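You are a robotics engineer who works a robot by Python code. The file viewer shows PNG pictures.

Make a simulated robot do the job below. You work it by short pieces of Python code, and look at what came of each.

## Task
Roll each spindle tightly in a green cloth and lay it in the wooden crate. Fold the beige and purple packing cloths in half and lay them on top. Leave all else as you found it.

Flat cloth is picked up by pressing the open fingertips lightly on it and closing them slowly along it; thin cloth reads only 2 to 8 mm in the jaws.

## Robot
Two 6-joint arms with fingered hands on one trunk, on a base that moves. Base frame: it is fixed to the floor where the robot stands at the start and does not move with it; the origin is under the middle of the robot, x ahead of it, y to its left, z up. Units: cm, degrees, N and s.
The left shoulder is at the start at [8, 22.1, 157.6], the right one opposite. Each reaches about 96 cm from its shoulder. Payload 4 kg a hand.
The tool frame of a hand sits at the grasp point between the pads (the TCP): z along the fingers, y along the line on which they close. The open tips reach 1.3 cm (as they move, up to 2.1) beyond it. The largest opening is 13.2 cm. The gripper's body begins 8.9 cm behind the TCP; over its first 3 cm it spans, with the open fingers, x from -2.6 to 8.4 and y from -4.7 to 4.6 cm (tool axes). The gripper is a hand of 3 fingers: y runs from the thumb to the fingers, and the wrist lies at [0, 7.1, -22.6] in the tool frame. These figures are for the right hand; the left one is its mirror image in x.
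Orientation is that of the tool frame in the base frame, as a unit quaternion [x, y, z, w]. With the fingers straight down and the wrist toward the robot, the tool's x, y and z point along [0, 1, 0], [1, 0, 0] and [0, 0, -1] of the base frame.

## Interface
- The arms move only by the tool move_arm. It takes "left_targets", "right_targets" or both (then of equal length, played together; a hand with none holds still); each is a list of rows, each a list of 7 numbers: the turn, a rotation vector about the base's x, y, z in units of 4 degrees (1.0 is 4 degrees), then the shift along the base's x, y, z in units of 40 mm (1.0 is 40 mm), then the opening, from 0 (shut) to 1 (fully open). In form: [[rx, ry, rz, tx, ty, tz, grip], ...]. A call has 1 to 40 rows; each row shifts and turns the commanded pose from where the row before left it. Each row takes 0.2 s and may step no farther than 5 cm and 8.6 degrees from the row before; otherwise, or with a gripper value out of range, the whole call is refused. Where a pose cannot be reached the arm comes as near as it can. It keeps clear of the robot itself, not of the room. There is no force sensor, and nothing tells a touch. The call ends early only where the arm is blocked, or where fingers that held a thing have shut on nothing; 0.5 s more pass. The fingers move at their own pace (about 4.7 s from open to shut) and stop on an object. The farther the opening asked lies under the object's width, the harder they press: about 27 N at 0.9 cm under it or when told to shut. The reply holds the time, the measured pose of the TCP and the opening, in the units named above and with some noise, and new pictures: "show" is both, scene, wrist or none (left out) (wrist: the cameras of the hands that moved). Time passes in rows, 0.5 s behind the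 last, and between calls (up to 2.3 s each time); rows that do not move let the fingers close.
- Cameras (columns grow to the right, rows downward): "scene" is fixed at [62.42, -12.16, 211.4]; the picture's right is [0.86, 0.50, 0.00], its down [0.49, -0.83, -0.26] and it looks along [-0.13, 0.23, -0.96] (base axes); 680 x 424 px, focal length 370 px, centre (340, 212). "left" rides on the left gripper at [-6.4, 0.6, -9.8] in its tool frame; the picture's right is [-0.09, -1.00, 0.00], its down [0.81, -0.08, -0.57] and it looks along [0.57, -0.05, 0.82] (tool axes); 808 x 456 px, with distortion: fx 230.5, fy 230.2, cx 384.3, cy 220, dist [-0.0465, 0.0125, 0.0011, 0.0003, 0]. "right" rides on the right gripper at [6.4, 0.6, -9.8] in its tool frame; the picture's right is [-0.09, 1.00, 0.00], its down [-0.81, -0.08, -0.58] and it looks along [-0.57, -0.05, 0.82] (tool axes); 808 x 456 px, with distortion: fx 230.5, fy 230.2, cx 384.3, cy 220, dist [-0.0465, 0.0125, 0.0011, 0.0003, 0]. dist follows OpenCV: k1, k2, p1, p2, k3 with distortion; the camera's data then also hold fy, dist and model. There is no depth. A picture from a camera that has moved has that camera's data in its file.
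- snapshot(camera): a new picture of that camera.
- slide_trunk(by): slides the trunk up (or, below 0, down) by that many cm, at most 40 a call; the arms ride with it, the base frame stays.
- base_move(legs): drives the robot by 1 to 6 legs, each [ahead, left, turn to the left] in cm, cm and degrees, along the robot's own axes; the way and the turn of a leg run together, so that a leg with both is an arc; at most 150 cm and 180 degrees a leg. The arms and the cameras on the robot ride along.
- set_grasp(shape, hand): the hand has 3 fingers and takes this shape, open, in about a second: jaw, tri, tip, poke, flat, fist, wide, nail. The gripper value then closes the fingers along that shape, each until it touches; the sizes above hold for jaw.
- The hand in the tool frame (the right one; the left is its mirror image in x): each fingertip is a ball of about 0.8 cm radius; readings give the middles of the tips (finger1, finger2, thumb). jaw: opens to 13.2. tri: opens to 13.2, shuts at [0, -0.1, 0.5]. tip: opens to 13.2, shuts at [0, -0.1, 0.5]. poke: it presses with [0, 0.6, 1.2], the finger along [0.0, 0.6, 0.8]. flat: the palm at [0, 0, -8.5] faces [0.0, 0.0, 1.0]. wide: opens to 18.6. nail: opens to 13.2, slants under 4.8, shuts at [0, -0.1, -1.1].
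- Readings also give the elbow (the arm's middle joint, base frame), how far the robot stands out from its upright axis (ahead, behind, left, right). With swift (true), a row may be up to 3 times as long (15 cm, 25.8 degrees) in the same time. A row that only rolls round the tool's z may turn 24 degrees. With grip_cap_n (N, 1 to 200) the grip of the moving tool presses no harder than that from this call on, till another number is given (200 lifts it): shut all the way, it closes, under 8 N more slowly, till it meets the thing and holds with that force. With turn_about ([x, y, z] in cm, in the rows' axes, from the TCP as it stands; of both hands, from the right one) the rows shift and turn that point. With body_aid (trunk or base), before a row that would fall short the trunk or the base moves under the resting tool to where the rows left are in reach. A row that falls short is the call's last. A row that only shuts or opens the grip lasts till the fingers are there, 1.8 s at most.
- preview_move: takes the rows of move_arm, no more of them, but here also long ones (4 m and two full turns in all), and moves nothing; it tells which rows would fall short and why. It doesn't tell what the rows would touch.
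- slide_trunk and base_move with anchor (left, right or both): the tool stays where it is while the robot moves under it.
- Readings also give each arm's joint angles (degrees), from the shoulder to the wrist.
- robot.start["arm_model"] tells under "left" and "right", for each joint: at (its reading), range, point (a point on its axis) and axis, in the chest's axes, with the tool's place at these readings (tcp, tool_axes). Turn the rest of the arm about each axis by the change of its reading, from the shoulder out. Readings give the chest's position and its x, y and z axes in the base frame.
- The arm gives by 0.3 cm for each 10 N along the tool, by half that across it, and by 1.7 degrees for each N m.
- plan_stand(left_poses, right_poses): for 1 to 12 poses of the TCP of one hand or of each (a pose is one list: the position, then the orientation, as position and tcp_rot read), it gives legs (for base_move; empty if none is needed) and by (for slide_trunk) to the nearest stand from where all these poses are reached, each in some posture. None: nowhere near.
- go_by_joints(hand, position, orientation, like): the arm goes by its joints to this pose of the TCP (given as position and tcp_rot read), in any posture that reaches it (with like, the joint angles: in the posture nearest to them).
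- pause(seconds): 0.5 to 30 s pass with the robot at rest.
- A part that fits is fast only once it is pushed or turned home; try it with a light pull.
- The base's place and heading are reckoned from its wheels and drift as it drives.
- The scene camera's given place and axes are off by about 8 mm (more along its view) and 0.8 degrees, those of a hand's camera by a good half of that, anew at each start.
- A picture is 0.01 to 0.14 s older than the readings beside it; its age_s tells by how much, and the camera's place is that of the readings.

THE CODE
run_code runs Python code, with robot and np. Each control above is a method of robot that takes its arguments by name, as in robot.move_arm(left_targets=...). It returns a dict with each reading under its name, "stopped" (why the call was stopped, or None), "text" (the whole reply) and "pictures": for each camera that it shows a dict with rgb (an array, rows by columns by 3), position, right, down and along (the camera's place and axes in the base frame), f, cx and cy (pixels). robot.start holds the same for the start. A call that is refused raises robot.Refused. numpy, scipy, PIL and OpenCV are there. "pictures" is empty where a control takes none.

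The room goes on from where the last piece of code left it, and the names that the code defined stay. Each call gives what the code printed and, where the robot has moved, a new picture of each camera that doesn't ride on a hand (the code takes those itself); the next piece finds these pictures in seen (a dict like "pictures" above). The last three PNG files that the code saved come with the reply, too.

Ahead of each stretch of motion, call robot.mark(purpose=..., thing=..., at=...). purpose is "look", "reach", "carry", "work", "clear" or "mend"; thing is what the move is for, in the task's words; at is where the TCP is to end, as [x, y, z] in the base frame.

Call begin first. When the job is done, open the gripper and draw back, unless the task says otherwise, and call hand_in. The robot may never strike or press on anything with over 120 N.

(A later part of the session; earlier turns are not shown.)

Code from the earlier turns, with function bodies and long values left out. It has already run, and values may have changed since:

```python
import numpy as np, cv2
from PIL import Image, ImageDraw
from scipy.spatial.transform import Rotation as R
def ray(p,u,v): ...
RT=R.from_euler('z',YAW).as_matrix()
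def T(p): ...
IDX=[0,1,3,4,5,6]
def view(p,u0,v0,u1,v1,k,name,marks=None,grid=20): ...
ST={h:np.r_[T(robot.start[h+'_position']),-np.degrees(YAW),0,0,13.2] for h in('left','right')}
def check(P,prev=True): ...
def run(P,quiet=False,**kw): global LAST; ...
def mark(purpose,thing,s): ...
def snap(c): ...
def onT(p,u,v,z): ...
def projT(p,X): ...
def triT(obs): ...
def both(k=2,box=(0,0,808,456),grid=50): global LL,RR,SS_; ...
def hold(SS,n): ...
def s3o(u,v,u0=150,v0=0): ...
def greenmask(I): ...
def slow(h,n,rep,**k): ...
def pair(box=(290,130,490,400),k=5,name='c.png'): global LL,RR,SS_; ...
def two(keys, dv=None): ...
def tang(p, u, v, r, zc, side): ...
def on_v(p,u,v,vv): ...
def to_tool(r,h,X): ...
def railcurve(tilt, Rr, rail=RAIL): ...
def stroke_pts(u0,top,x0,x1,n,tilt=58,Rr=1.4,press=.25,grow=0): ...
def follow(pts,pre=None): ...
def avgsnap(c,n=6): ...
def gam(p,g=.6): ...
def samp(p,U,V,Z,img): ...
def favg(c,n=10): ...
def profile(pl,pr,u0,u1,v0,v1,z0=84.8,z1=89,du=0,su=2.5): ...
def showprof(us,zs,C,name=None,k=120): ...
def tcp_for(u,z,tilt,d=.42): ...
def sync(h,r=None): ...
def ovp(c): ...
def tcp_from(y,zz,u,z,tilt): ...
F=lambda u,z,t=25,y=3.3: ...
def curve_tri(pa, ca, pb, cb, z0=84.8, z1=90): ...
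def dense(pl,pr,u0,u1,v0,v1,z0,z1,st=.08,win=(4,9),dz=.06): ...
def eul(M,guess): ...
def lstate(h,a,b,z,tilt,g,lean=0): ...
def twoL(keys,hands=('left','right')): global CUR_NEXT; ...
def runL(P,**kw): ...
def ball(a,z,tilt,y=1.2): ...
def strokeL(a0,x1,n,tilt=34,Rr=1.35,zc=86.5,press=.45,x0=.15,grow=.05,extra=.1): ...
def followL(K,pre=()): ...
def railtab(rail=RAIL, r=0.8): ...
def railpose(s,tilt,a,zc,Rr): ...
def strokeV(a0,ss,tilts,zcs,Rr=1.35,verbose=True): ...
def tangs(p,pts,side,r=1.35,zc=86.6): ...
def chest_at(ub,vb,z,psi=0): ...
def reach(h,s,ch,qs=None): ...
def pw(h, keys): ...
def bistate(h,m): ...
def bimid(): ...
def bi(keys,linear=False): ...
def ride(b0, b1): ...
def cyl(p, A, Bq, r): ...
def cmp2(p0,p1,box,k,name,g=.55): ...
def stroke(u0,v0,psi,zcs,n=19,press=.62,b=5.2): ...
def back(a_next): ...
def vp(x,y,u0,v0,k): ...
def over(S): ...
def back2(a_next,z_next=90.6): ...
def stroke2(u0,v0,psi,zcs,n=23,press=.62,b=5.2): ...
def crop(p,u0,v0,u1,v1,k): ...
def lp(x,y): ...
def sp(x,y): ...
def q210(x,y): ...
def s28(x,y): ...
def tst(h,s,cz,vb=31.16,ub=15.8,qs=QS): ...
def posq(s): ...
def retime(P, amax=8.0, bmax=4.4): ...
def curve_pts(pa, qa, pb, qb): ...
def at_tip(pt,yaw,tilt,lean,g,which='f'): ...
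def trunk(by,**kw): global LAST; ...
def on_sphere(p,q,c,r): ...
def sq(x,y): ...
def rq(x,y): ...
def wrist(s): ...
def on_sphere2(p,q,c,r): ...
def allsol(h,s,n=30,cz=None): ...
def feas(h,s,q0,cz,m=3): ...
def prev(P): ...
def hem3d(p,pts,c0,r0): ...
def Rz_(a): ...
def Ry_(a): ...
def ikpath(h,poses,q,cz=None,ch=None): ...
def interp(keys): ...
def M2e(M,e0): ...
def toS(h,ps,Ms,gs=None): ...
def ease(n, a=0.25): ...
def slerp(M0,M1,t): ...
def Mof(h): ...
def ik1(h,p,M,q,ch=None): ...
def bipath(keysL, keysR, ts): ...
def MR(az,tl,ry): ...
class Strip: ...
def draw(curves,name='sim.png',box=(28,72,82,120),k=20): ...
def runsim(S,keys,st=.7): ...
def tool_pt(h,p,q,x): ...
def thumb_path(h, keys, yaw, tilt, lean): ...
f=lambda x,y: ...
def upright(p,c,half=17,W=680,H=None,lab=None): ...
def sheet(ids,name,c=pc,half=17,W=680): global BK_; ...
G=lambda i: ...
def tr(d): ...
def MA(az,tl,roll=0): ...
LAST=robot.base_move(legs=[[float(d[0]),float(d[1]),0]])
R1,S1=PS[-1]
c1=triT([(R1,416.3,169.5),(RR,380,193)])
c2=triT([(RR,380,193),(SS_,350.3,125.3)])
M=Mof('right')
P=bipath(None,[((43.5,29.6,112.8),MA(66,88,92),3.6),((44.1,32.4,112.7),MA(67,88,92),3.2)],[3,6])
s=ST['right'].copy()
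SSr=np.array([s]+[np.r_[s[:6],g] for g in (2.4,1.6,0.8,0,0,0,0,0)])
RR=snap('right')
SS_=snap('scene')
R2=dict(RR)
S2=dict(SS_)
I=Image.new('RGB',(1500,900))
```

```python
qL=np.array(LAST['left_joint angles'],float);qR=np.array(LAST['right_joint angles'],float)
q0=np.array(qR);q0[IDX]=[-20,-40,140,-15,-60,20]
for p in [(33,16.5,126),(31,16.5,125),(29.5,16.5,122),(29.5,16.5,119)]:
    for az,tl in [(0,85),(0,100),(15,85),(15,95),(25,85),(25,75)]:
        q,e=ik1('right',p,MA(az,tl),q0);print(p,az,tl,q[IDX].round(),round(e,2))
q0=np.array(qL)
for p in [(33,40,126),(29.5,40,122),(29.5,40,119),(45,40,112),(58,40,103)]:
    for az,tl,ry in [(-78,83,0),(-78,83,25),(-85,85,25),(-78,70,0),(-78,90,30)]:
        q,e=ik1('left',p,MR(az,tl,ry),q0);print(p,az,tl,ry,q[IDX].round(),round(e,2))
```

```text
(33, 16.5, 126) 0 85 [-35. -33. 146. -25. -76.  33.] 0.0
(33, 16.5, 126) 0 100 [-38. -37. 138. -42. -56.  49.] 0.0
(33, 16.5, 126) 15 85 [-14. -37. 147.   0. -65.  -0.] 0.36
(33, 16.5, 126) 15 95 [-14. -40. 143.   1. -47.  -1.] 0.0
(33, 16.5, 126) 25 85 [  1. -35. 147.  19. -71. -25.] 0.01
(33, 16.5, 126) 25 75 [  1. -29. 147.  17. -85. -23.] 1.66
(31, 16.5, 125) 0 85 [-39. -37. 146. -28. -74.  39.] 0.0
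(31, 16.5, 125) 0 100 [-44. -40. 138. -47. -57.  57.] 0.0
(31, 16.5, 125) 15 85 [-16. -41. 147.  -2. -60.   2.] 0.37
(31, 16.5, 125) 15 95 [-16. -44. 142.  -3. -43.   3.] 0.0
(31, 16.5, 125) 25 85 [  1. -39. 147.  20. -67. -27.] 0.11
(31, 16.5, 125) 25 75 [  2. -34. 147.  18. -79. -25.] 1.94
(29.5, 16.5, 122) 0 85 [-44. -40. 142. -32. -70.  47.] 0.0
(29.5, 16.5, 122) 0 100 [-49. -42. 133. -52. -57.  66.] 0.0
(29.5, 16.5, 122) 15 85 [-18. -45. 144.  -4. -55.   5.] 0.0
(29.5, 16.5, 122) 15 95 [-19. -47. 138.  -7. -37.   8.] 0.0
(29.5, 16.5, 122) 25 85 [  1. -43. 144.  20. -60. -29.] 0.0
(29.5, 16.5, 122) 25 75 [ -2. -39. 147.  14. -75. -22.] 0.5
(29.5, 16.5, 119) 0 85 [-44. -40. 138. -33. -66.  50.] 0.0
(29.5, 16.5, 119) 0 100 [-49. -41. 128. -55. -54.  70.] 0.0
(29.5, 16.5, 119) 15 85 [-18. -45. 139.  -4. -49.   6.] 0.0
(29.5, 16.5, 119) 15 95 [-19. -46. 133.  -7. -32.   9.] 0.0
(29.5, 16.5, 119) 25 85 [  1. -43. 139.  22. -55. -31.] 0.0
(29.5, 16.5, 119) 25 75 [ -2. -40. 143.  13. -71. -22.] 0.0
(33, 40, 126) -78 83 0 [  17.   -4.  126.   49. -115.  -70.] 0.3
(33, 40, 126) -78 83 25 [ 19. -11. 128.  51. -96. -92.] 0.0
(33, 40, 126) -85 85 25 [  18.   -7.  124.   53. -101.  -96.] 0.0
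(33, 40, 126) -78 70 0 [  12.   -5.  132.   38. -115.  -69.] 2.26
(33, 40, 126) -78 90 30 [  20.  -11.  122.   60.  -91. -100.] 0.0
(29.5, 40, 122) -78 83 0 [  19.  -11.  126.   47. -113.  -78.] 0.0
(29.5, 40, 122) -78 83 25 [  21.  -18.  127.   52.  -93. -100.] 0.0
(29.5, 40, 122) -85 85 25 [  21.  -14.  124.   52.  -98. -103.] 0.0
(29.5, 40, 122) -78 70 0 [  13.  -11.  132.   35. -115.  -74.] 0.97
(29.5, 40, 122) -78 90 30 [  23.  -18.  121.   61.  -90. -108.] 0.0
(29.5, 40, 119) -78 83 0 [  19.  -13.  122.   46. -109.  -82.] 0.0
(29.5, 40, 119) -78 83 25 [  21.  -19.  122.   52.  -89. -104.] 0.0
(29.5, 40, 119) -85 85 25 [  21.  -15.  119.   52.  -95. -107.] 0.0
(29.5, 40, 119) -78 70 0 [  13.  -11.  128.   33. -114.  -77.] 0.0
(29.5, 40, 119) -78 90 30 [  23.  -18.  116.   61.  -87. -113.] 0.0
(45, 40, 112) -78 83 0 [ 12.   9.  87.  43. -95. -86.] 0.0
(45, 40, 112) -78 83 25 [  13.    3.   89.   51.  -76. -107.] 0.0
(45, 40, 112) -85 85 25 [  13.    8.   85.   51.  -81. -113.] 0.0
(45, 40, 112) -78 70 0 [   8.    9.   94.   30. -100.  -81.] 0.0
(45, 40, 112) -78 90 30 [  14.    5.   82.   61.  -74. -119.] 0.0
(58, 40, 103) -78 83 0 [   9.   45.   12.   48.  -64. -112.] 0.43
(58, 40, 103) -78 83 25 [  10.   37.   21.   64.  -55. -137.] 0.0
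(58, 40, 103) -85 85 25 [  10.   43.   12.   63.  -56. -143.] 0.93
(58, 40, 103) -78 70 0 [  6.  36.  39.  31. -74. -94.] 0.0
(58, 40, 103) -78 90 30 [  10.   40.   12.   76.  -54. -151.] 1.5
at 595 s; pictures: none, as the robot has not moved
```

```python
KL=[((47,37,134.8),MR(-79,84,5),0),((41,39,132.3),MR(-80,85,11),0),((34.5,40,127.5),MR(-82,85,16),0),((29.5,40,124.5),MR(-82,85,18),0)]
KR=[((41,24,117.2),MA(48,88,62),0),((38.5,17.8,123.8),MA(22,91,25),0),((34,16.8,125.6),MA(9,92,5),0),((29.5,16.5,124.5),MA(5,88,0),0)]
P=bipath(KL,KR,[7,14,20,27])
check(P,False);print(prev(P))
D=np.linalg.norm(P['left'][:,:3]-P['right'][:,:3],axis=1);print(D.round(1))
```

```text
left 27 rows, max turn 1.0, max shift 1.7
left ik err max 0.00 at 8 min [   5.  -13.  104.   48. -114.  -92.] max [  20.   25.  128.   52. -104.  -57.] step [1. 3. 1. 0. 1. 3.] end [  20.  -13.  128.   52. -104.  -92.]
right 27 rows, max turn 7.2, max shift 1.8
right ik err max 0.00 at 10 min [ -38.  -43.   71.  -28. -105.  -16.] max [  9.  10. 146.  87. -54.  37.] step [ 6.  3.  6. 11.  7.  9.] end [-38. -43. 146. -28. -63.  37.]
['every row is in reach']
[23.2 23.2 23.  22.9 22.8 22.7 22.6 22.6 22.7 22.7 22.6 22.6 22.7 22.9 23.  23.  23.  23.1 23.2 23.3 23.3 23.3 23.4 23.4 23.5 23.5 23.5 23.5]
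at 595 s; pictures: scene
```

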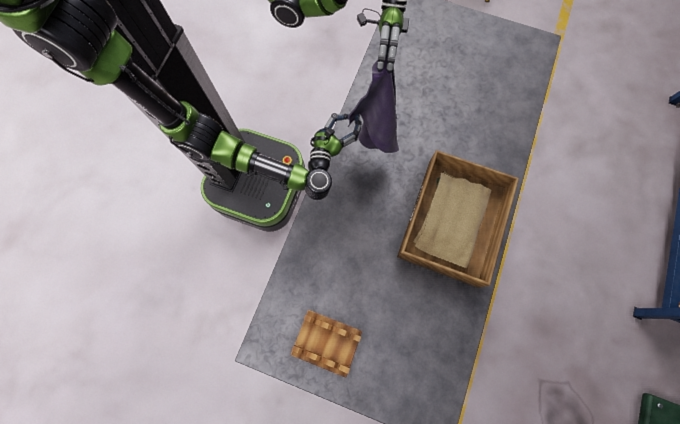

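```python
mark('work','purple packing cloth: spread',[29.5,16.5,124.5])
run(P)
both(2)
S2=dict(SS_);S2['rgb']=(255*(SS_['rgb']/255.)**.6).astype(np.uint8)
view(S2,230,30,400,230,5,'s.png',grid=20)
```

```text
left cmd [ 29.5   40.   124.5  -31.8   75.85 -80.57   0.  ] off [0.04 0.15 0.07] [0.1 0.4 0.3] w 0.66 tips [[-1.17, 0.83, 0.34], [1.16, 0.69, 0.41], [-0.01, -0.64, -0.03]] q [20.8, -12.7, 128.1, 52.0, -104.3, -91.8]
right cmd [ 29.5   16.5  124.5    0.17  87.99   5.     0.  ] off [ 0.    0.07 -0.08] [0.1 0.  0.2] w 0.94 tips [[1.18, 0.86, 0.37], [-1.17, 0.94, 0.42], [0.07, -0.71, 0.04]] q [-38.3, -42.9, 145.7, -27.7, -62.8, 37.7]
t 600.7 chest [-14.26, 27.39, 158.49] base [-14.31, 27.12, 9.6]
at 601 s; pictures: scene, r.png, l.png, s.png
```

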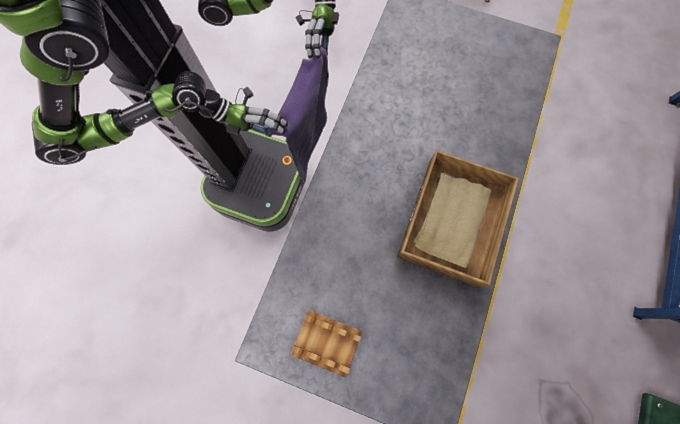

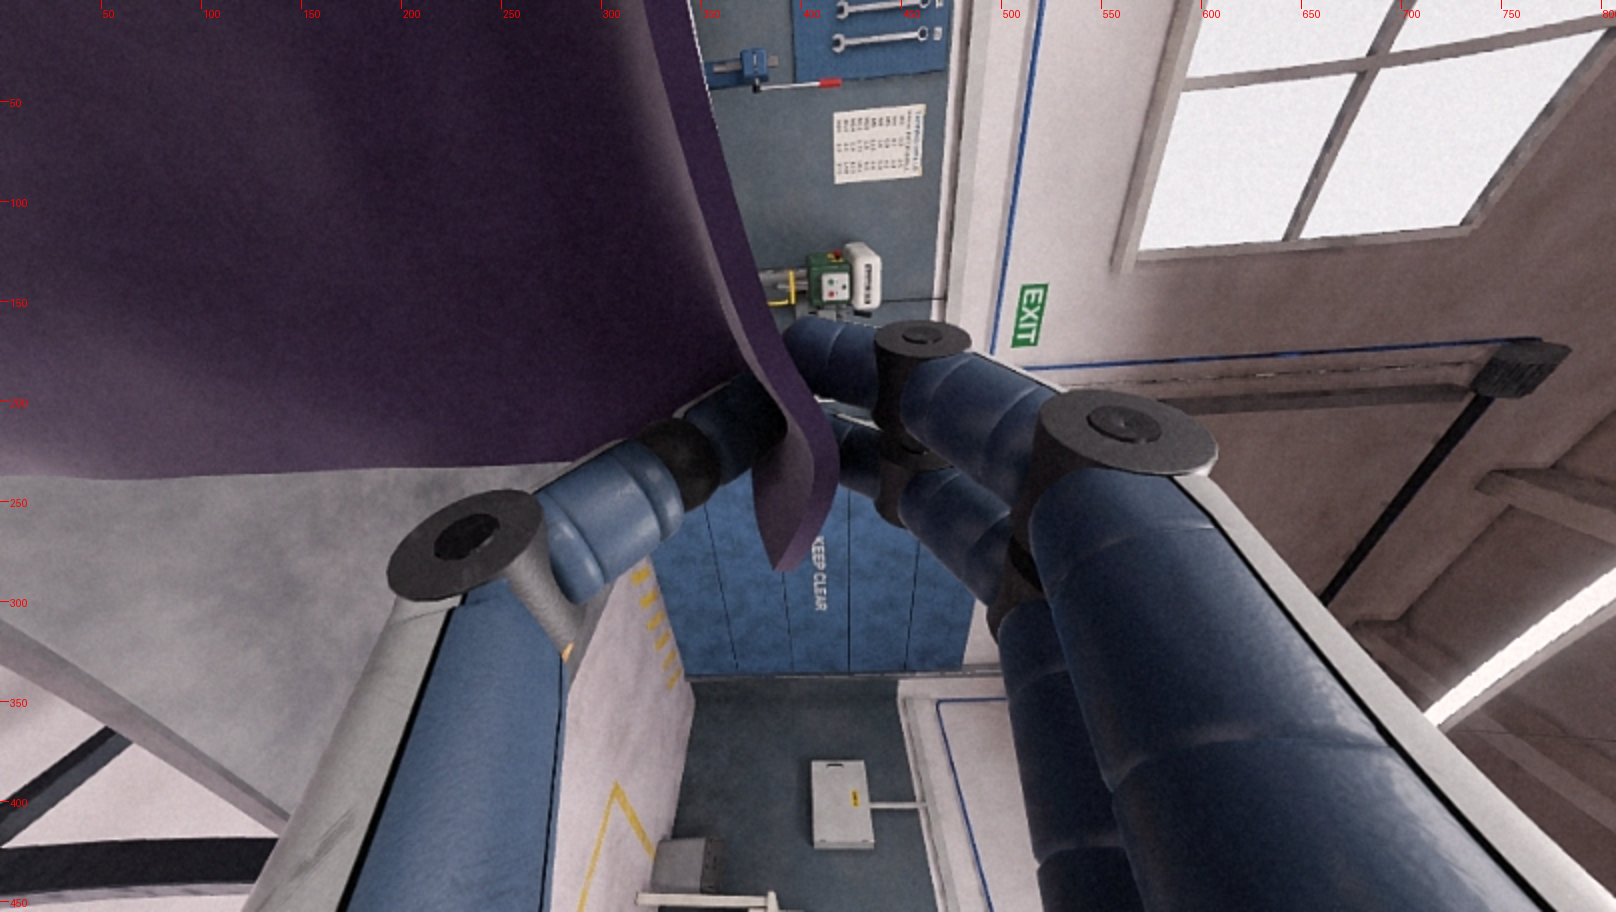

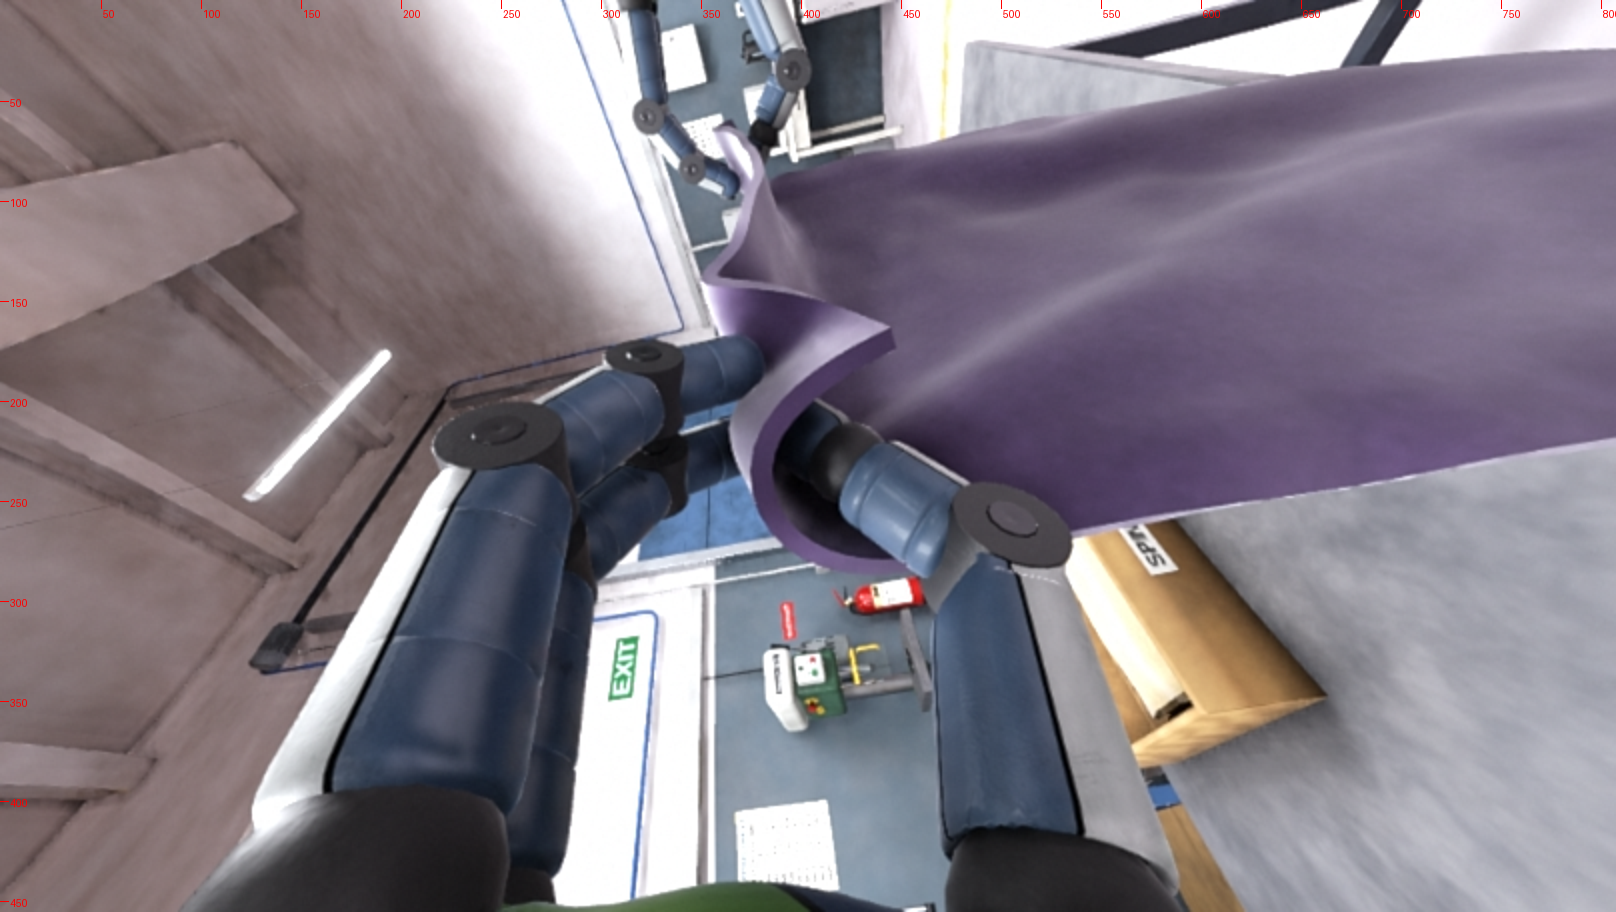

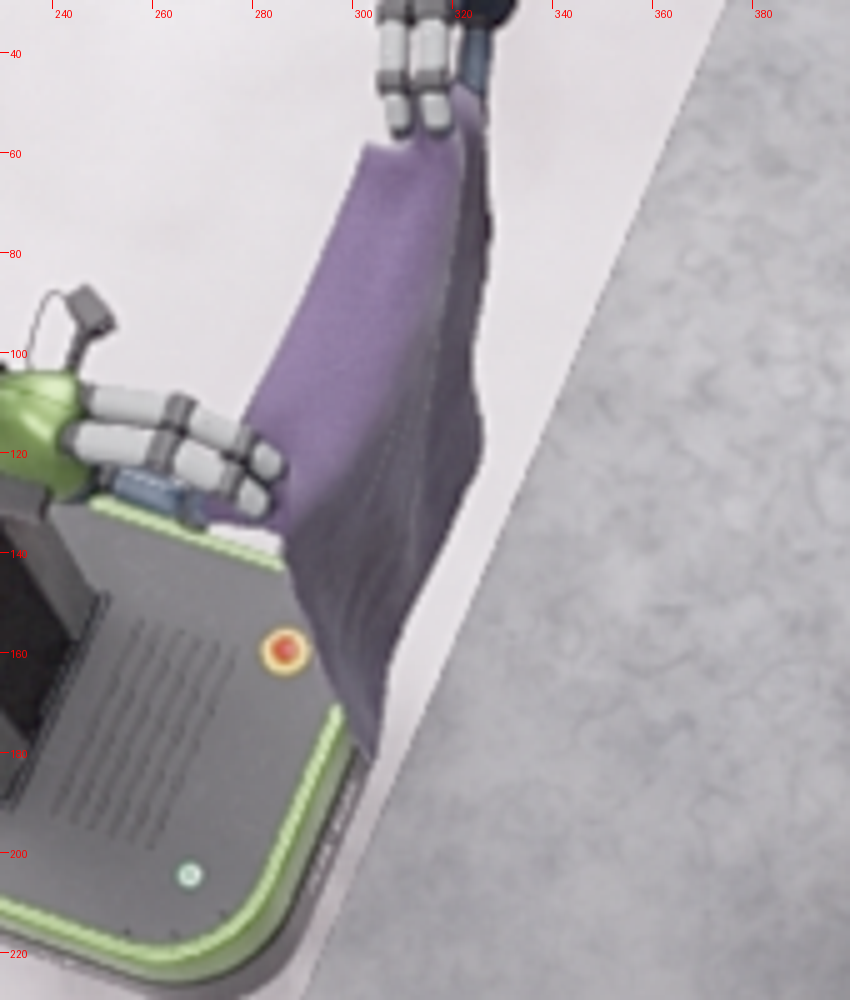

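```python
SS_=snap('scene');LL=snap('left');RR=snap('right')
S2=dict(SS_);S2['rgb']=(255*(SS_['rgb']/255.)**.6).astype(np.uint8)
view(S2,260,40,350,195,7,'s.png',grid=10)
for z in (83,84,85,86,87):
    print(z,onT(SS_,304,182,z).round(1),onT(SS_,326,119,z).round(1))
print(projT(SS_,[[33.7,v,85] for v in (10,20,30,40,50)]))
print(projT(SS_,ST['left'][:3]),projT(SS_,ST['right'][:3]))
```

```text
83 [31.9 17.  83. ] [29.8 43.8 83. ]
84 [32.1 16.7 84. ] [30.1 43.2 84. ]
85 [32.3 16.4 85. ] [30.3 42.7 85. ]
86 [32.5 16.1 86. ] [30.6 42.2 86. ]
87 [32.8 15.8 87. ] [30.8 41.7 87. ]
[[300.68208703 199.06074807]
 [311.35924838 174.53595932]
 [321.65792622 150.88052411]
 [331.59789479 128.04902225]
 [341.19757437 105.99914345]]
[[314.58626676  54.15387637]] [[280.21683546 126.3789244 ]]
at 602 s; pictures: s.png
```

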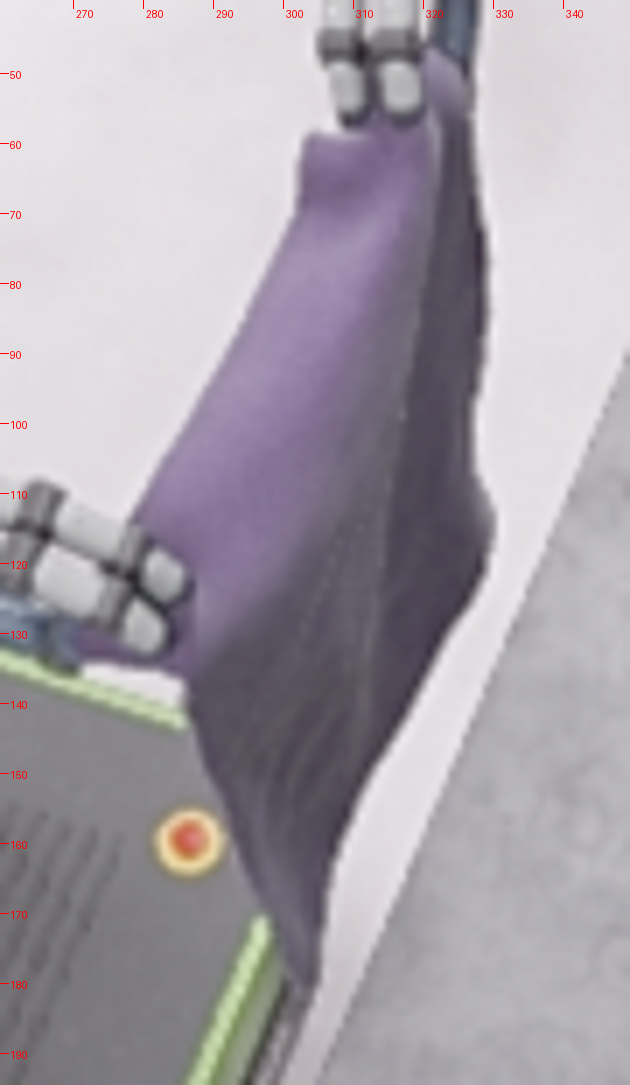

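```python
LL=snap('left');RR=snap('right');SS_=snap('scene')
pts=[]
for h in ('left','right'):
    M=RT.T@R.from_quat(LAST[h+'_tcp_rot']).as_matrix();p=T(LAST[h+'_position'])
    for t in LAST[h+'_fingertips'][:2]: pts.append(p+M@t)
S2=dict(SS_);S2['rgb']=(255*(SS_['rgb']/255.)**.6).astype(np.uint8)
view(S2,260,40,350,195,7,'s.png',grid=10,marks=projT(SS_,pts))
E=[[33.7,v,84.7] for v in range(-45,60,3)]
view(LL,404,0,808,330,3,'l.png',grid=50,marks=projT(LL,E+[[u,-47,85] for u in range(34,100,6)]))
R2=dict(RR);R2['rgb']=(255*(RR['rgb']/255.)**.7).astype(np.uint8)
view(R2,0,150,404,456,3,'r.png',grid=50,marks=projT(RR,E+[[u,-47,85] for u in range(34,100,6)]))
```

```text
at 602 s; pictures: s.png, l.png, r.png
```

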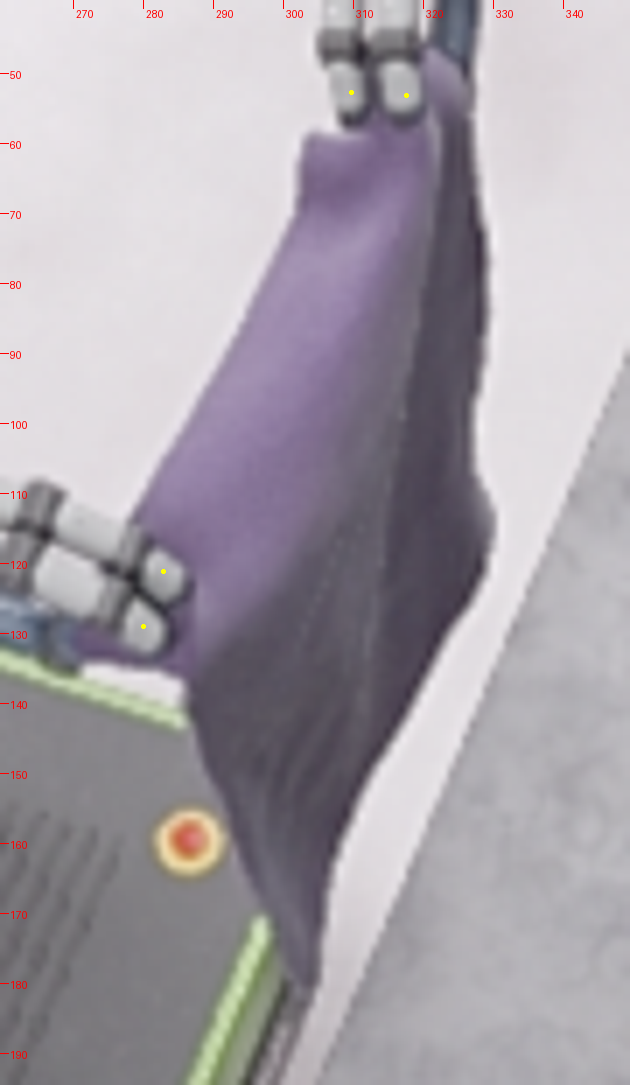

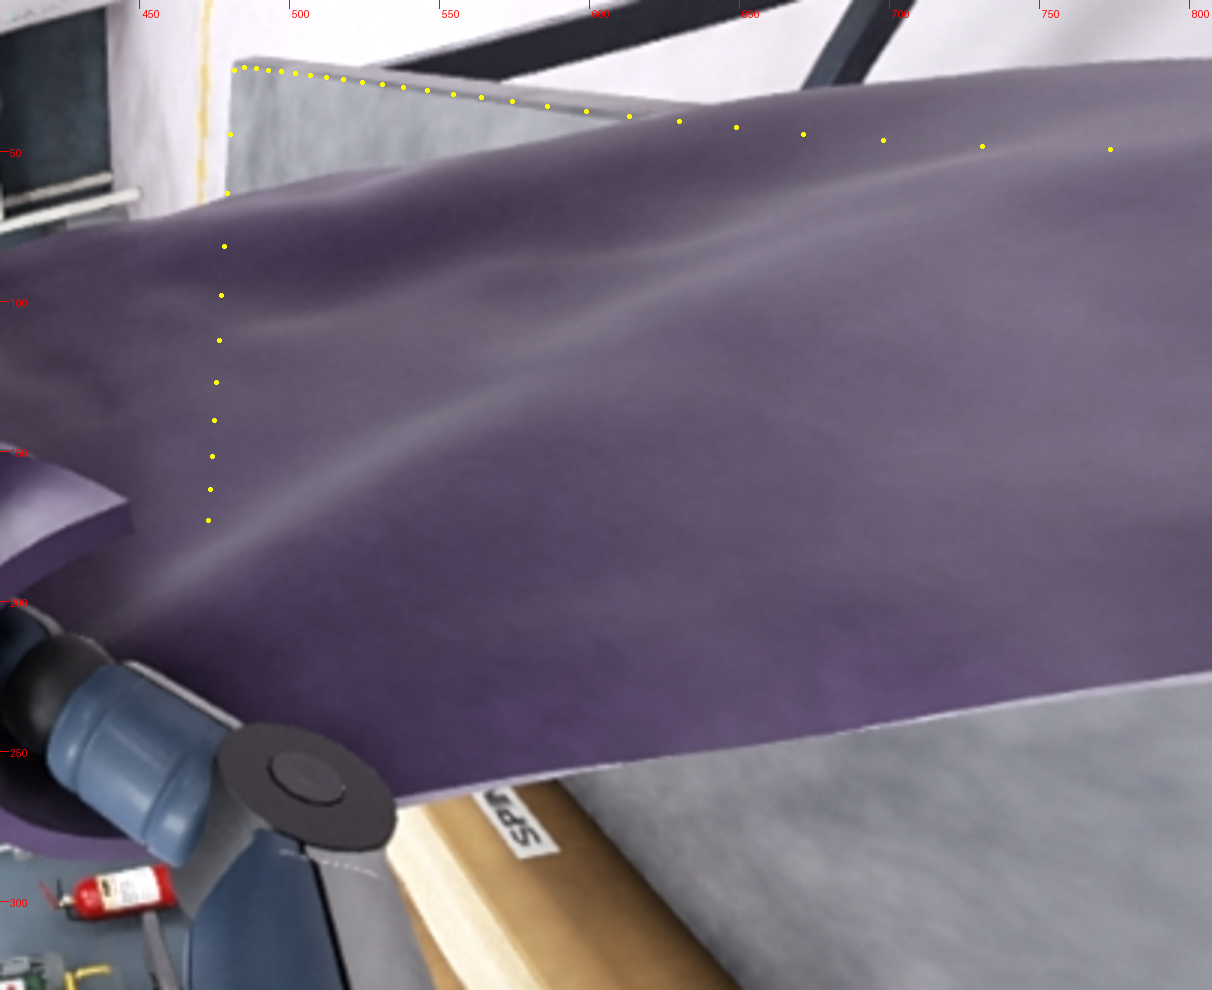

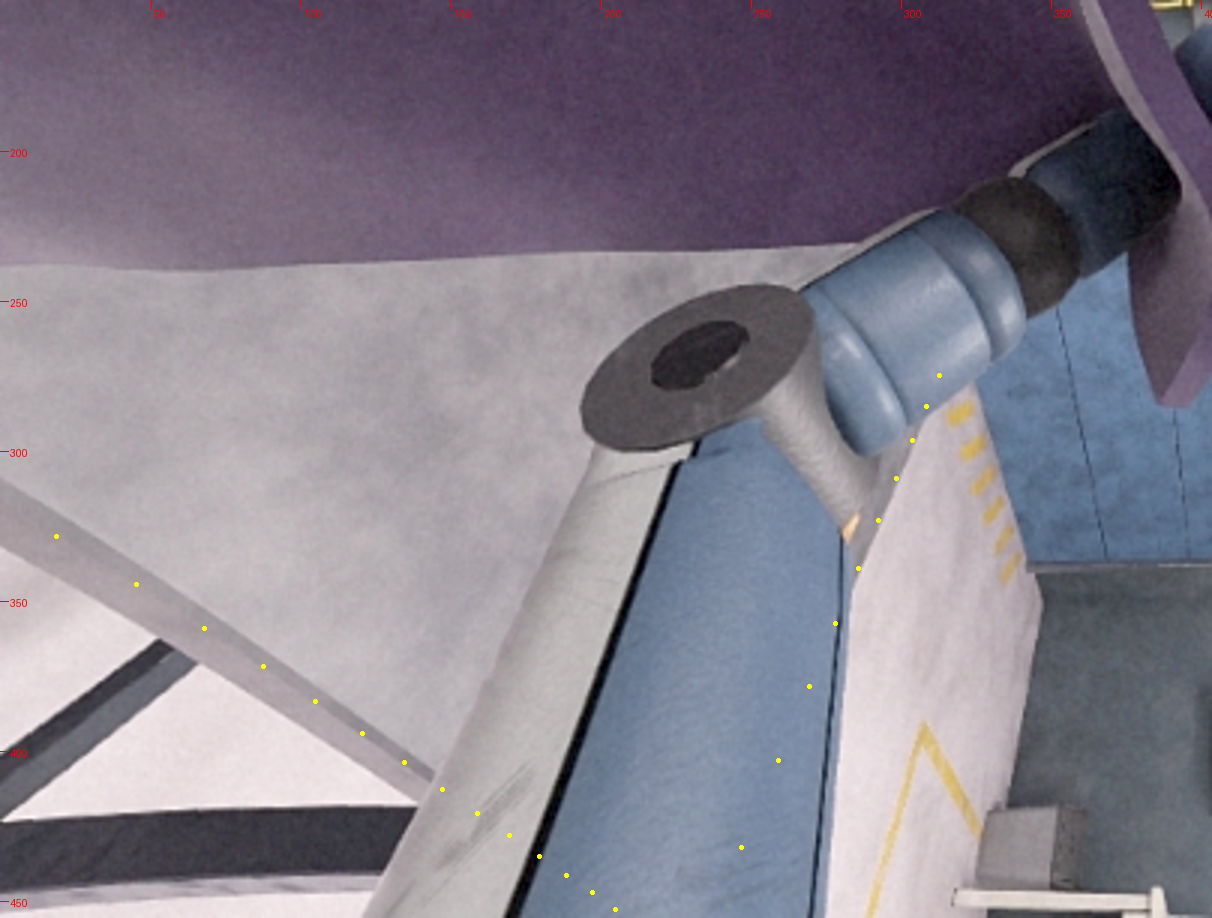

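```python
a=lambda x,y:vp(x,y,404,0,3);b=lambda x,y:vp(x,y,0,150,3);s_=lambda x,y:vp(x,y,260,40,7)
rl=[a(*p) for p in [(0,243),(130,220),(228,197),(330,176),(420,166),(560,134),(700,105),(800,90),(900,81),(1000,72),(1100,63),(1210,58)]]
rr=[b(*p) for p in [(850,243),(600,252),(400,262),(200,270),(0,263)]]
rs=[s_(*p) for p in [(185,690),(196,745),(222,800),(245,860),(272,925),(300,985)]]
print('right hem R-L');curve_pts(RR,rr,LL,rl)
print('right hem L-scene');curve_pts(LL,rl[3:],SS_,rs)
ll=[a(*p) for p in [(400,806),(600,770),(800,738),(1000,705),(1210,678)]]
ls=[s_(*p) for p in [(470,100),(478,190),(489,260),(486,350),(477,420),(480,470),(495,510)]]
print('left hem');curve_pts(LL,ll,SS_,ls)
```

```text
right hem R-L
[283.  230.7] (array([ 30.5 ,  14.98, 118.5 ]), [0.02, 0.02]) 0.2
[199.7 233.7] (array([ 30.79,  14.9 , 113.36]), [0.03, 0.03]) 1.2
[133. 237.] (array([ 30.79,  14.93, 109.09]), [0.0, 0.0]) 2.2
[ 66.3 239.7] (array([ 30.99,  14.9 , 104.33]), [0.0, 0.0]) 3.3
[ -0.3 237.3] (array([ 31.2 ,  15.23, 100.12]), [0.03, 0.03]) 4.3
right hem L-scene
[513.7  58.3] (array([ 30.47,  16.47, 106.2 ]), [0.01, 0.01]) 2.3
[543.7  55. ] (array([ 30.99,  16.08, 102.2 ]), [0.0, 0.0]) 3.1
[590.3  44.3] (array([30.92, 16.49, 96.85]), [0.0, 0.0]) 3.6
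[637.   34.7] (array([31.09, 16.66, 91.59]), [0.0, 0.0]) 4.2
[670.3  29.7] (array([31.51, 16.59, 87.7 ]), [0.01, 0.01]) 4.7
[703.7  26.7] (array([31.73, 17.02, 84.58]), [0.32, 0.32]) 5.0
[737.   23.7] (array([31.66, 17.86, 82.4 ]), [0.79, 0.79]) 5.0
[770.3  20.7] (array([31.63, 18.63, 80.49]), [1.24, 1.24]) 5.0
[807.  19.] (array([31.69, 19.45, 78.66]), [1.78, 1.78]) 5.0
left hem
[537.  268.3] (array([ 31.61,  43.65, 118.24]), [0.01, 0.01]) 0.5
[603.7 256.3] (array([ 31.67,  43.67, 115.42]), [0.01, 0.01]) 1.0
[670.3 245.7] (array([ 31.96,  43.59, 112.47]), [0.01, 0.01]) 1.7
[737.  234.7] (array([ 32.05,  43.55, 109.88]), [0.01, 0.01]) 2.2
[807.  225.7] (array([ 31.9 ,  43.67, 108.  ]), [0.01, 0.01]) 2.4
at 602 s; pictures: none, as the robot has not moved
```

```python
from scipy.optimize import minimize, brentq
def cloth2d(zh,H,c=3.6,s0=3,Ln=38,x0=None,phiE=np.radians(165),uh=None):
    N=Ln
    def pos(ph):
        x=np.r_[0,np.cumsum(np.cos(ph))];z=np.r_[0,np.cumsum(np.sin(ph))]
        return x-x[s0]+34.1,z-z[s0]+85.3
    def E(ph):
        x,z=pos(ph);d=np.diff(np.r_[ph,phiE]);w=np.r_[.5,np.ones(N-1),.5]
        pen=np.minimum(z-85.3,0)*(np.arange(N+1)>s0)
        e=c**3/2*(d@d)+w@z+100*(pen@pen)+100*(z[-1]-zh)**2
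        gz=w+200*pen;gz[-1]+=200*(z[-1]-zh);gx=np.zeros(N+1)
        if uh is None: e-=H*x[-1];gx[-1]=-H
        else: e+=100*(x[-1]-uh)**2;gx[-1]=200*(x[-1]-uh)
        gx[s0]-=gx.sum();gz[s0]-=gz.sum()
        cx=np.cumsum(gx[::-1])[::-1][1:];cz=np.cumsum(gz[::-1])[::-1][1:]
        g=-np.sin(ph)*cx+np.cos(ph)*cz+c**3*(np.r_[0,d[:-1]]-d)
        return e,g
    r=minimize(E,x0,jac=True,method='L-BFGS-B',options=dict(maxiter=5000,maxfun=20000,ftol=1e-14,gtol=1e-7));x,z=pos(r.x)
    V=200*(zh-z[-1]);Hh=H if uh is None else 200*(uh-x[-1]);th=(r.x[s0-1]+r.x[s0])/2
    Rf=np.array([-Hh,N-V]);t=np.array([np.cos(th),np.sin(th)]);n=np.array([-t[1],t[0]])
    return dict(ph=r.x,x=x,z=z,th=np.degrees(th),mu=(Rf@t)/(Rf@n),N=Rf@n,H=Hh,flat=int(((z<85.45)&(x>34)).sum()))
for c in (3.0,4.0):
    x0=np.full(38,np.radians(80));print('c',c)
    for zh in (118,117,116,115,114,112,110,108,106,104,102):
        row=[]
        for mu in (0,-.35):
            f=lambda H:cloth2d(zh,H,c,x0=x0)['mu']-mu
            try:
                H=brentq(f,-1,12,xtol=.02);o=cloth2d(zh,H,c,x0=x0);row.append((round(o['x'][-1],1),round(o['th']),o['flat']))
                if mu==0: x0=o['ph']
            except Exception as ex: row.append(None)
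        print(zh,row)
```

```text
c 3.0
118 [(np.float64(43.5), 47, 1), (np.float64(44.1), 50, 1)]
117 [(np.float64(44.6), 36, 1), (np.float64(45.8), 41, 1)]
116 [(np.float64(44.8), 24, 1), (np.float64(47.0), 33, 1)]
115 [(np.float64(42.4), 5, 4), (np.float64(47.7), 24, 1)]
114 [(np.float64(43.6), 6, 5), (np.float64(47.8), 14, 1)]
112 [(np.float64(46.1), 7, 7), (np.float64(48.9), 6, 5)]
110 [(np.float64(48.2), 7, 9), (np.float64(51.3), 7, 7)]
108 [(np.float64(50.3), 7, 11), (np.float64(53.4), 7, 9)]
106 [(np.float64(52.3), 7, 12), (np.float64(55.4), 7, 10)]
104 [(np.float64(54.2), 7, 14), (np.float64(57.3), 7, 12)]
102 [(np.float64(56.1), 7, 16), (np.float64(59.0), 7, 14)]
c 4.0
118 [(np.float64(42.9), 49, 1), (np.float64(43.5), 51, 1)]
117 [(np.float64(44.3), 39, 1), (np.float64(45.2), 42, 1)]
116 [(np.float64(45.0), 28, 1), (np.float64(46.5), 34, 1)]
115 [(np.float64(44.6), 16, 1), (np.float64(47.4), 26, 1)]
114 [(np.float64(42.6), 2, 4), (np.float64(47.9), 17, 1)]
112 [(np.float64(44.8), 3, 6), (np.float64(47.9), 2, 5)]
110 [(np.float64(46.9), 3, 8), (np.float64(50.2), 3, 7)]
108 [(np.float64(48.8), 3, 10), (np.float64(52.3), 3, 8)]
106 [(np.float64(50.7), 3, 12), (np.float64(54.3), 3, 10)]
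104 [(np.float64(52.5), 3, 14), (np.float64(56.1), 3, 12)]
102 [(np.float64(54.3), 3, 16), (np.float64(57.8), 3, 13)]
at 602 s; pictures: none, as the robot has not moved
```

```python
path=[(30,120.2),(33.5,118.6),(38.5,118.1),(42.6,117.1),(44.7,115.4),(45.7,112.8),(47.5,110.2),(50.5,107.2),(53.6,104.3)]
ts=[4,7,11,15,17,19,21,24,28]
ML=[MR(-82,85,18)]*5+[MR(-82,83,16),MR(-82,80,14),MR(-82,76,12),MR(-82,72,10)]
MRr=[MA(5,86),MA(4,84),MA(3,84),MA(3,84),MA(3,84),MA(3,84),MA(2,83),MA(2,82),MA(2,80)]
P=bipath([((u,40,z),m,0) for (u,z),m in zip(path,ML)],[((u,16.5,z),m,0) for (u,z),m in zip(path,MRr)],ts)
check(P,False);print(prev(P));print(P['left'][:,[0,2]].round(1).tolist())
```

```text
left 28 rows, max turn 2.1, max shift 1.8
left ik err max 0.00 at 12 min [   8.  -13.   59.   35. -104. -101.] max [ 20.  23. 127.  52. -76. -92.] step [1. 2. 4. 2. 2. 2.] end [   8.   23.   59.   35.  -76. -100.]
right 28 rows, max turn 0.8, max shift 1.8
right ik err max 0.00 at 1 min [-37. -42.  90. -27. -63.  16.] max [-13.  -3. 145. -10. -48.  37.] step [3. 3. 4. 3. 2. 4.] end [-13.  -3.  90. -10. -48.  16.]
['every row is in reach']
[[29.5, 124.5], [29.5, 124.1], [29.5, 123.4], [29.6, 122.3], [29.8, 121.1], [30.0, 120.2], [30.9, 119.5], [32.4, 118.9], [33.9, 118.5], [35.3, 118.4], [36.7, 118.3], [38.1, 118.2], [39.3, 118.0], [40.5, 117.7], [41.6, 117.5], [42.7, 117.0], [44.0, 116.2], [44.9, 115.0], [45.4, 113.5], [46.1, 112.1], [47.2, 110.6], [48.3, 109.3], [49.4, 108.2], [50.5, 107.2], [51.5, 106.3], [52.4, 105.4], [53.0, 104.8], [53.4, 104.5], [53.6, 104.3]]
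at 602 s; pictures: scene
```

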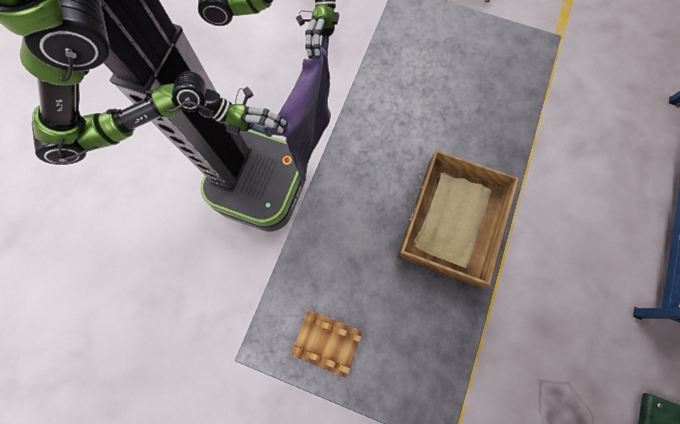

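```python
P1_=bipath([((u,40,z),m,0) for (u,z),m in zip(path[:4],ML)],[((u,16.5,z),m,0) for (u,z),m in zip(path[:4],MRr)],[4,7,11,16])
check(P1_,False)
mark('work','purple packing cloth: lay its lower half on the table',[53.6,16.5,104.3])
run(P1_)
SS_=snap('scene');LL=snap('left');RR=snap('right')
S2=dict(SS_);S2['rgb']=(255*(SS_['rgb']/255.)**.6).astype(np.uint8)
view(S2,280,50,400,200,7,'s.png',grid=10,marks=projT(SS_,[[33.7,v,85] for v in range(5,55,5)]))
view(LL,404,0,808,330,3,'l.png',grid=50)
view(RR,0,0,404,456,2,'r.png',grid=50)
```

```text
left 16 rows, max turn 0.0, max shift 1.8
left ik err max 0.00 at 11 min [  14.  -13.   97.   49. -104.  -99.] max [ 20.   4. 127.  52. -90. -92.] step [1. 2. 3. 0. 1. 2.] end [ 14.   4.  97.  49. -90. -98.]
right 16 rows, max turn 0.9, max shift 1.8
right ik err max 0.00 at 5 min [-37. -42. 124. -27. -63.  18.] max [-19. -21. 145. -13. -59.  37.] step [3. 3. 2. 3. 1. 4.] end [-19. -21. 124. -13. -61.  18.]
left cmd [ 42.6   40.   117.1  -31.8   75.85 -80.57   0.  ] off [0.07 0.15 0.06] [ 0.3 -0.   0.2] w 0.66 tips [[-1.17, 0.83, 0.34], [1.16, 0.69, 0.41], [-0.01, -0.64, -0.03]] q [13.9, 3.5, 98.9, 48.9, -90.8, -98.1]
right cmd [ 42.6   16.5  117.1    0.31  83.99   2.98   0.  ] off [ 0.01  0.06 -0.06] [-0.1  0.2  0.2] w 0.94 tips [[1.18, 0.86, 0.37], [-1.17, 0.94, 0.42], [0.07, -0.71, 0.04]] q [-18.9, -21.7, 125.2, -13.0, -61.4, 18.3]
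t 605.8 chest [-14.12, 27.48, 158.49] base [-14.31, 27.12, 9.6]
at 606 s; pictures: scene, s.png, l.png, r.png
```

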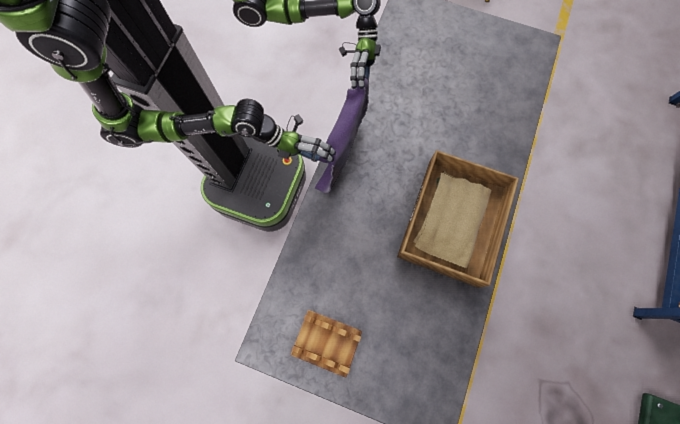

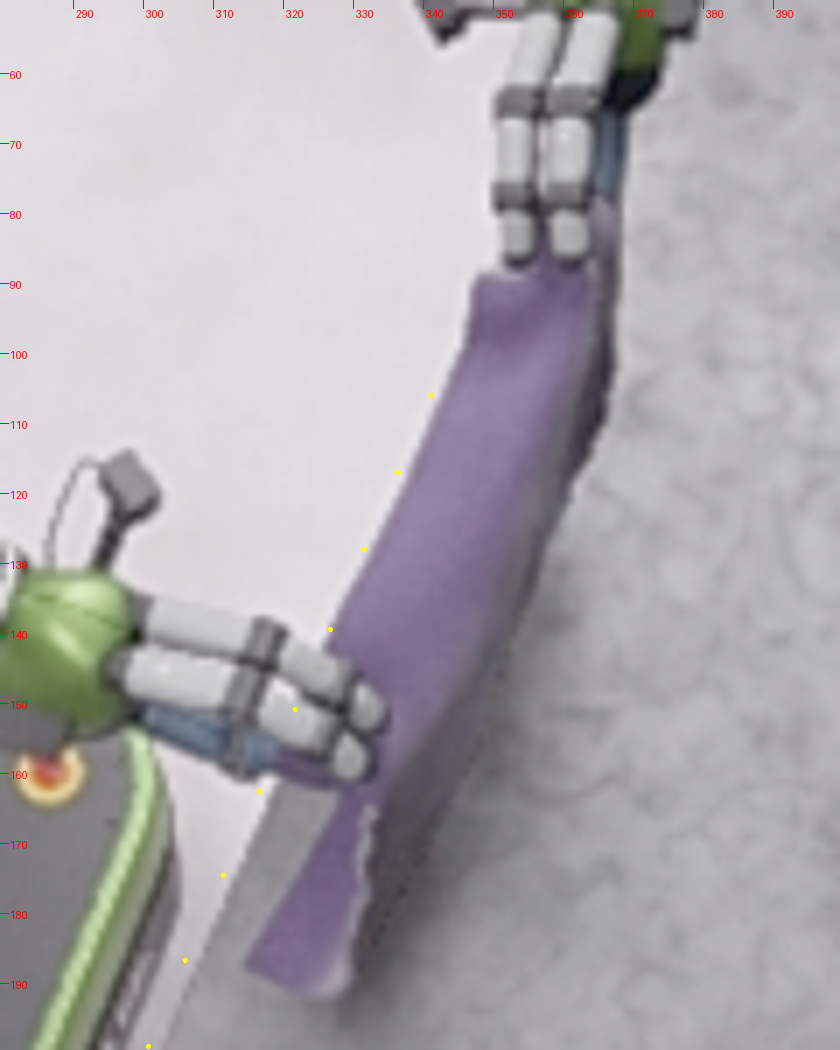

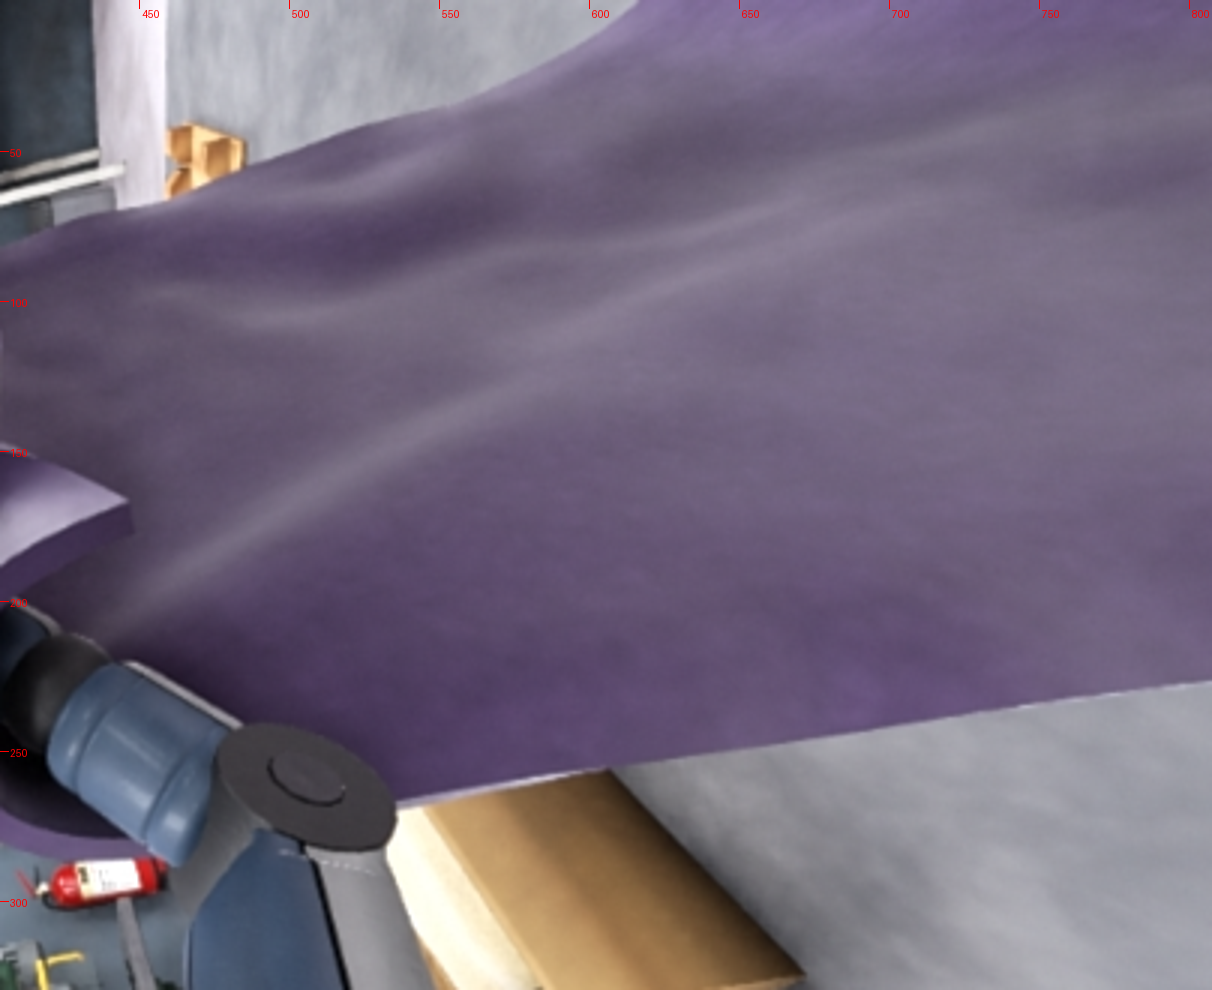

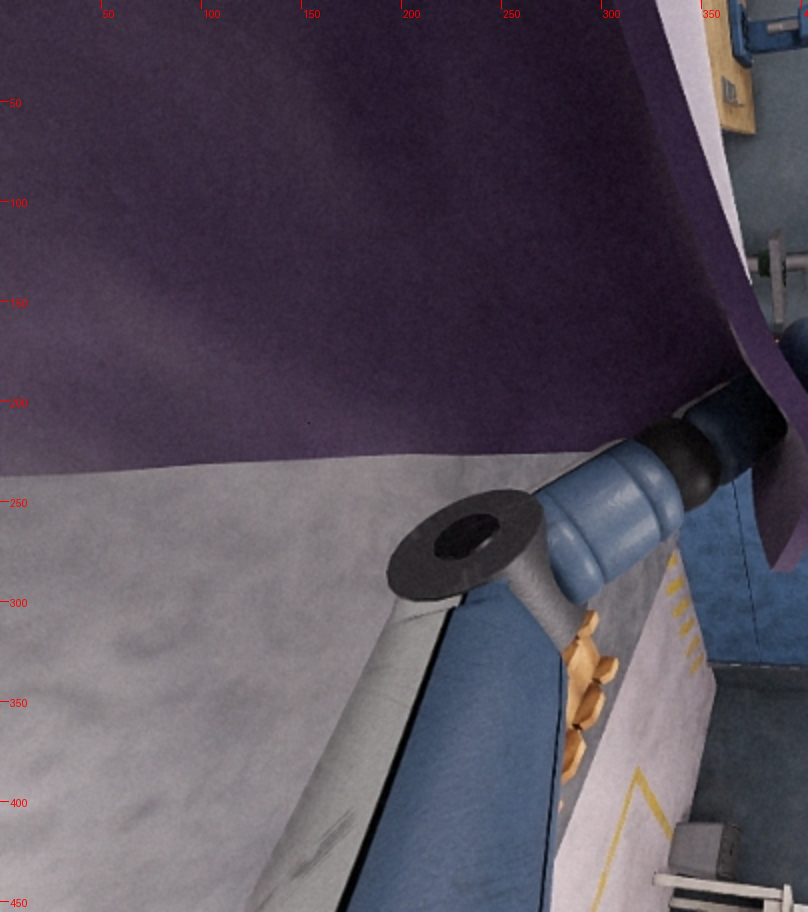

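```python
def onV(p,q,v):
    o,d=ray(p,*q);o=T(o);d=T(d);return o+d*(v-o[1])/d[1]
a=lambda x,y:vp(x,y,404,0,3);s_=lambda x,y:vp(x,y,280,50,7)
print(onT(SS_,*s_(246,962),85.5),onT(SS_,*s_(340,822),85.5))
for q in [(0,245),(130,208),(240,172),(350,130),(460,102),(540,65),(600,32),(637,0)]: print('L',onV(LL,a(*q),15).round(1))
for q in [(372,810),(362,880),(355,930),(352,970),(340,995),(300,990),(246,962)]: print('S',onV(SS_,s_(*q),15.5).round(1),onV(SS_,s_(*q),15.0).round(1))
view(LL,560,0,808,100,5,'l.png')
```

```text
[36.73612798 15.87064881 85.5       ] [38.38202192 24.75482596 85.5       ]
L [ 43.6  15.  112.4]
L [ 43.3  15.  106.7]
L [ 43.  15. 102.]
L [42.4 15.  97.5]
L [42.3 15.  93. ]
L [41.7 15.  90.1]
L [41.2 15.  88. ]
L [40.5 15.  87. ]
S [ 44.3  15.5 113.5] [ 44.5  15.  114.8]
S [ 43.7  15.5 104.9] [ 43.9  15.  106.4]
S [43.2 15.5 97.9] [43.4 15.  99.5]
S [42.9 15.5 91.8] [43.1 15.  93.5]
S [42.1 15.5 87.1] [42.4 15.  88.8]
S [39.9 15.5 85.4] [40.1 15.  87.1]
S [37.  15.5 86.8] [37.3 15.  88.5]
at 606 s; pictures: l.png
```

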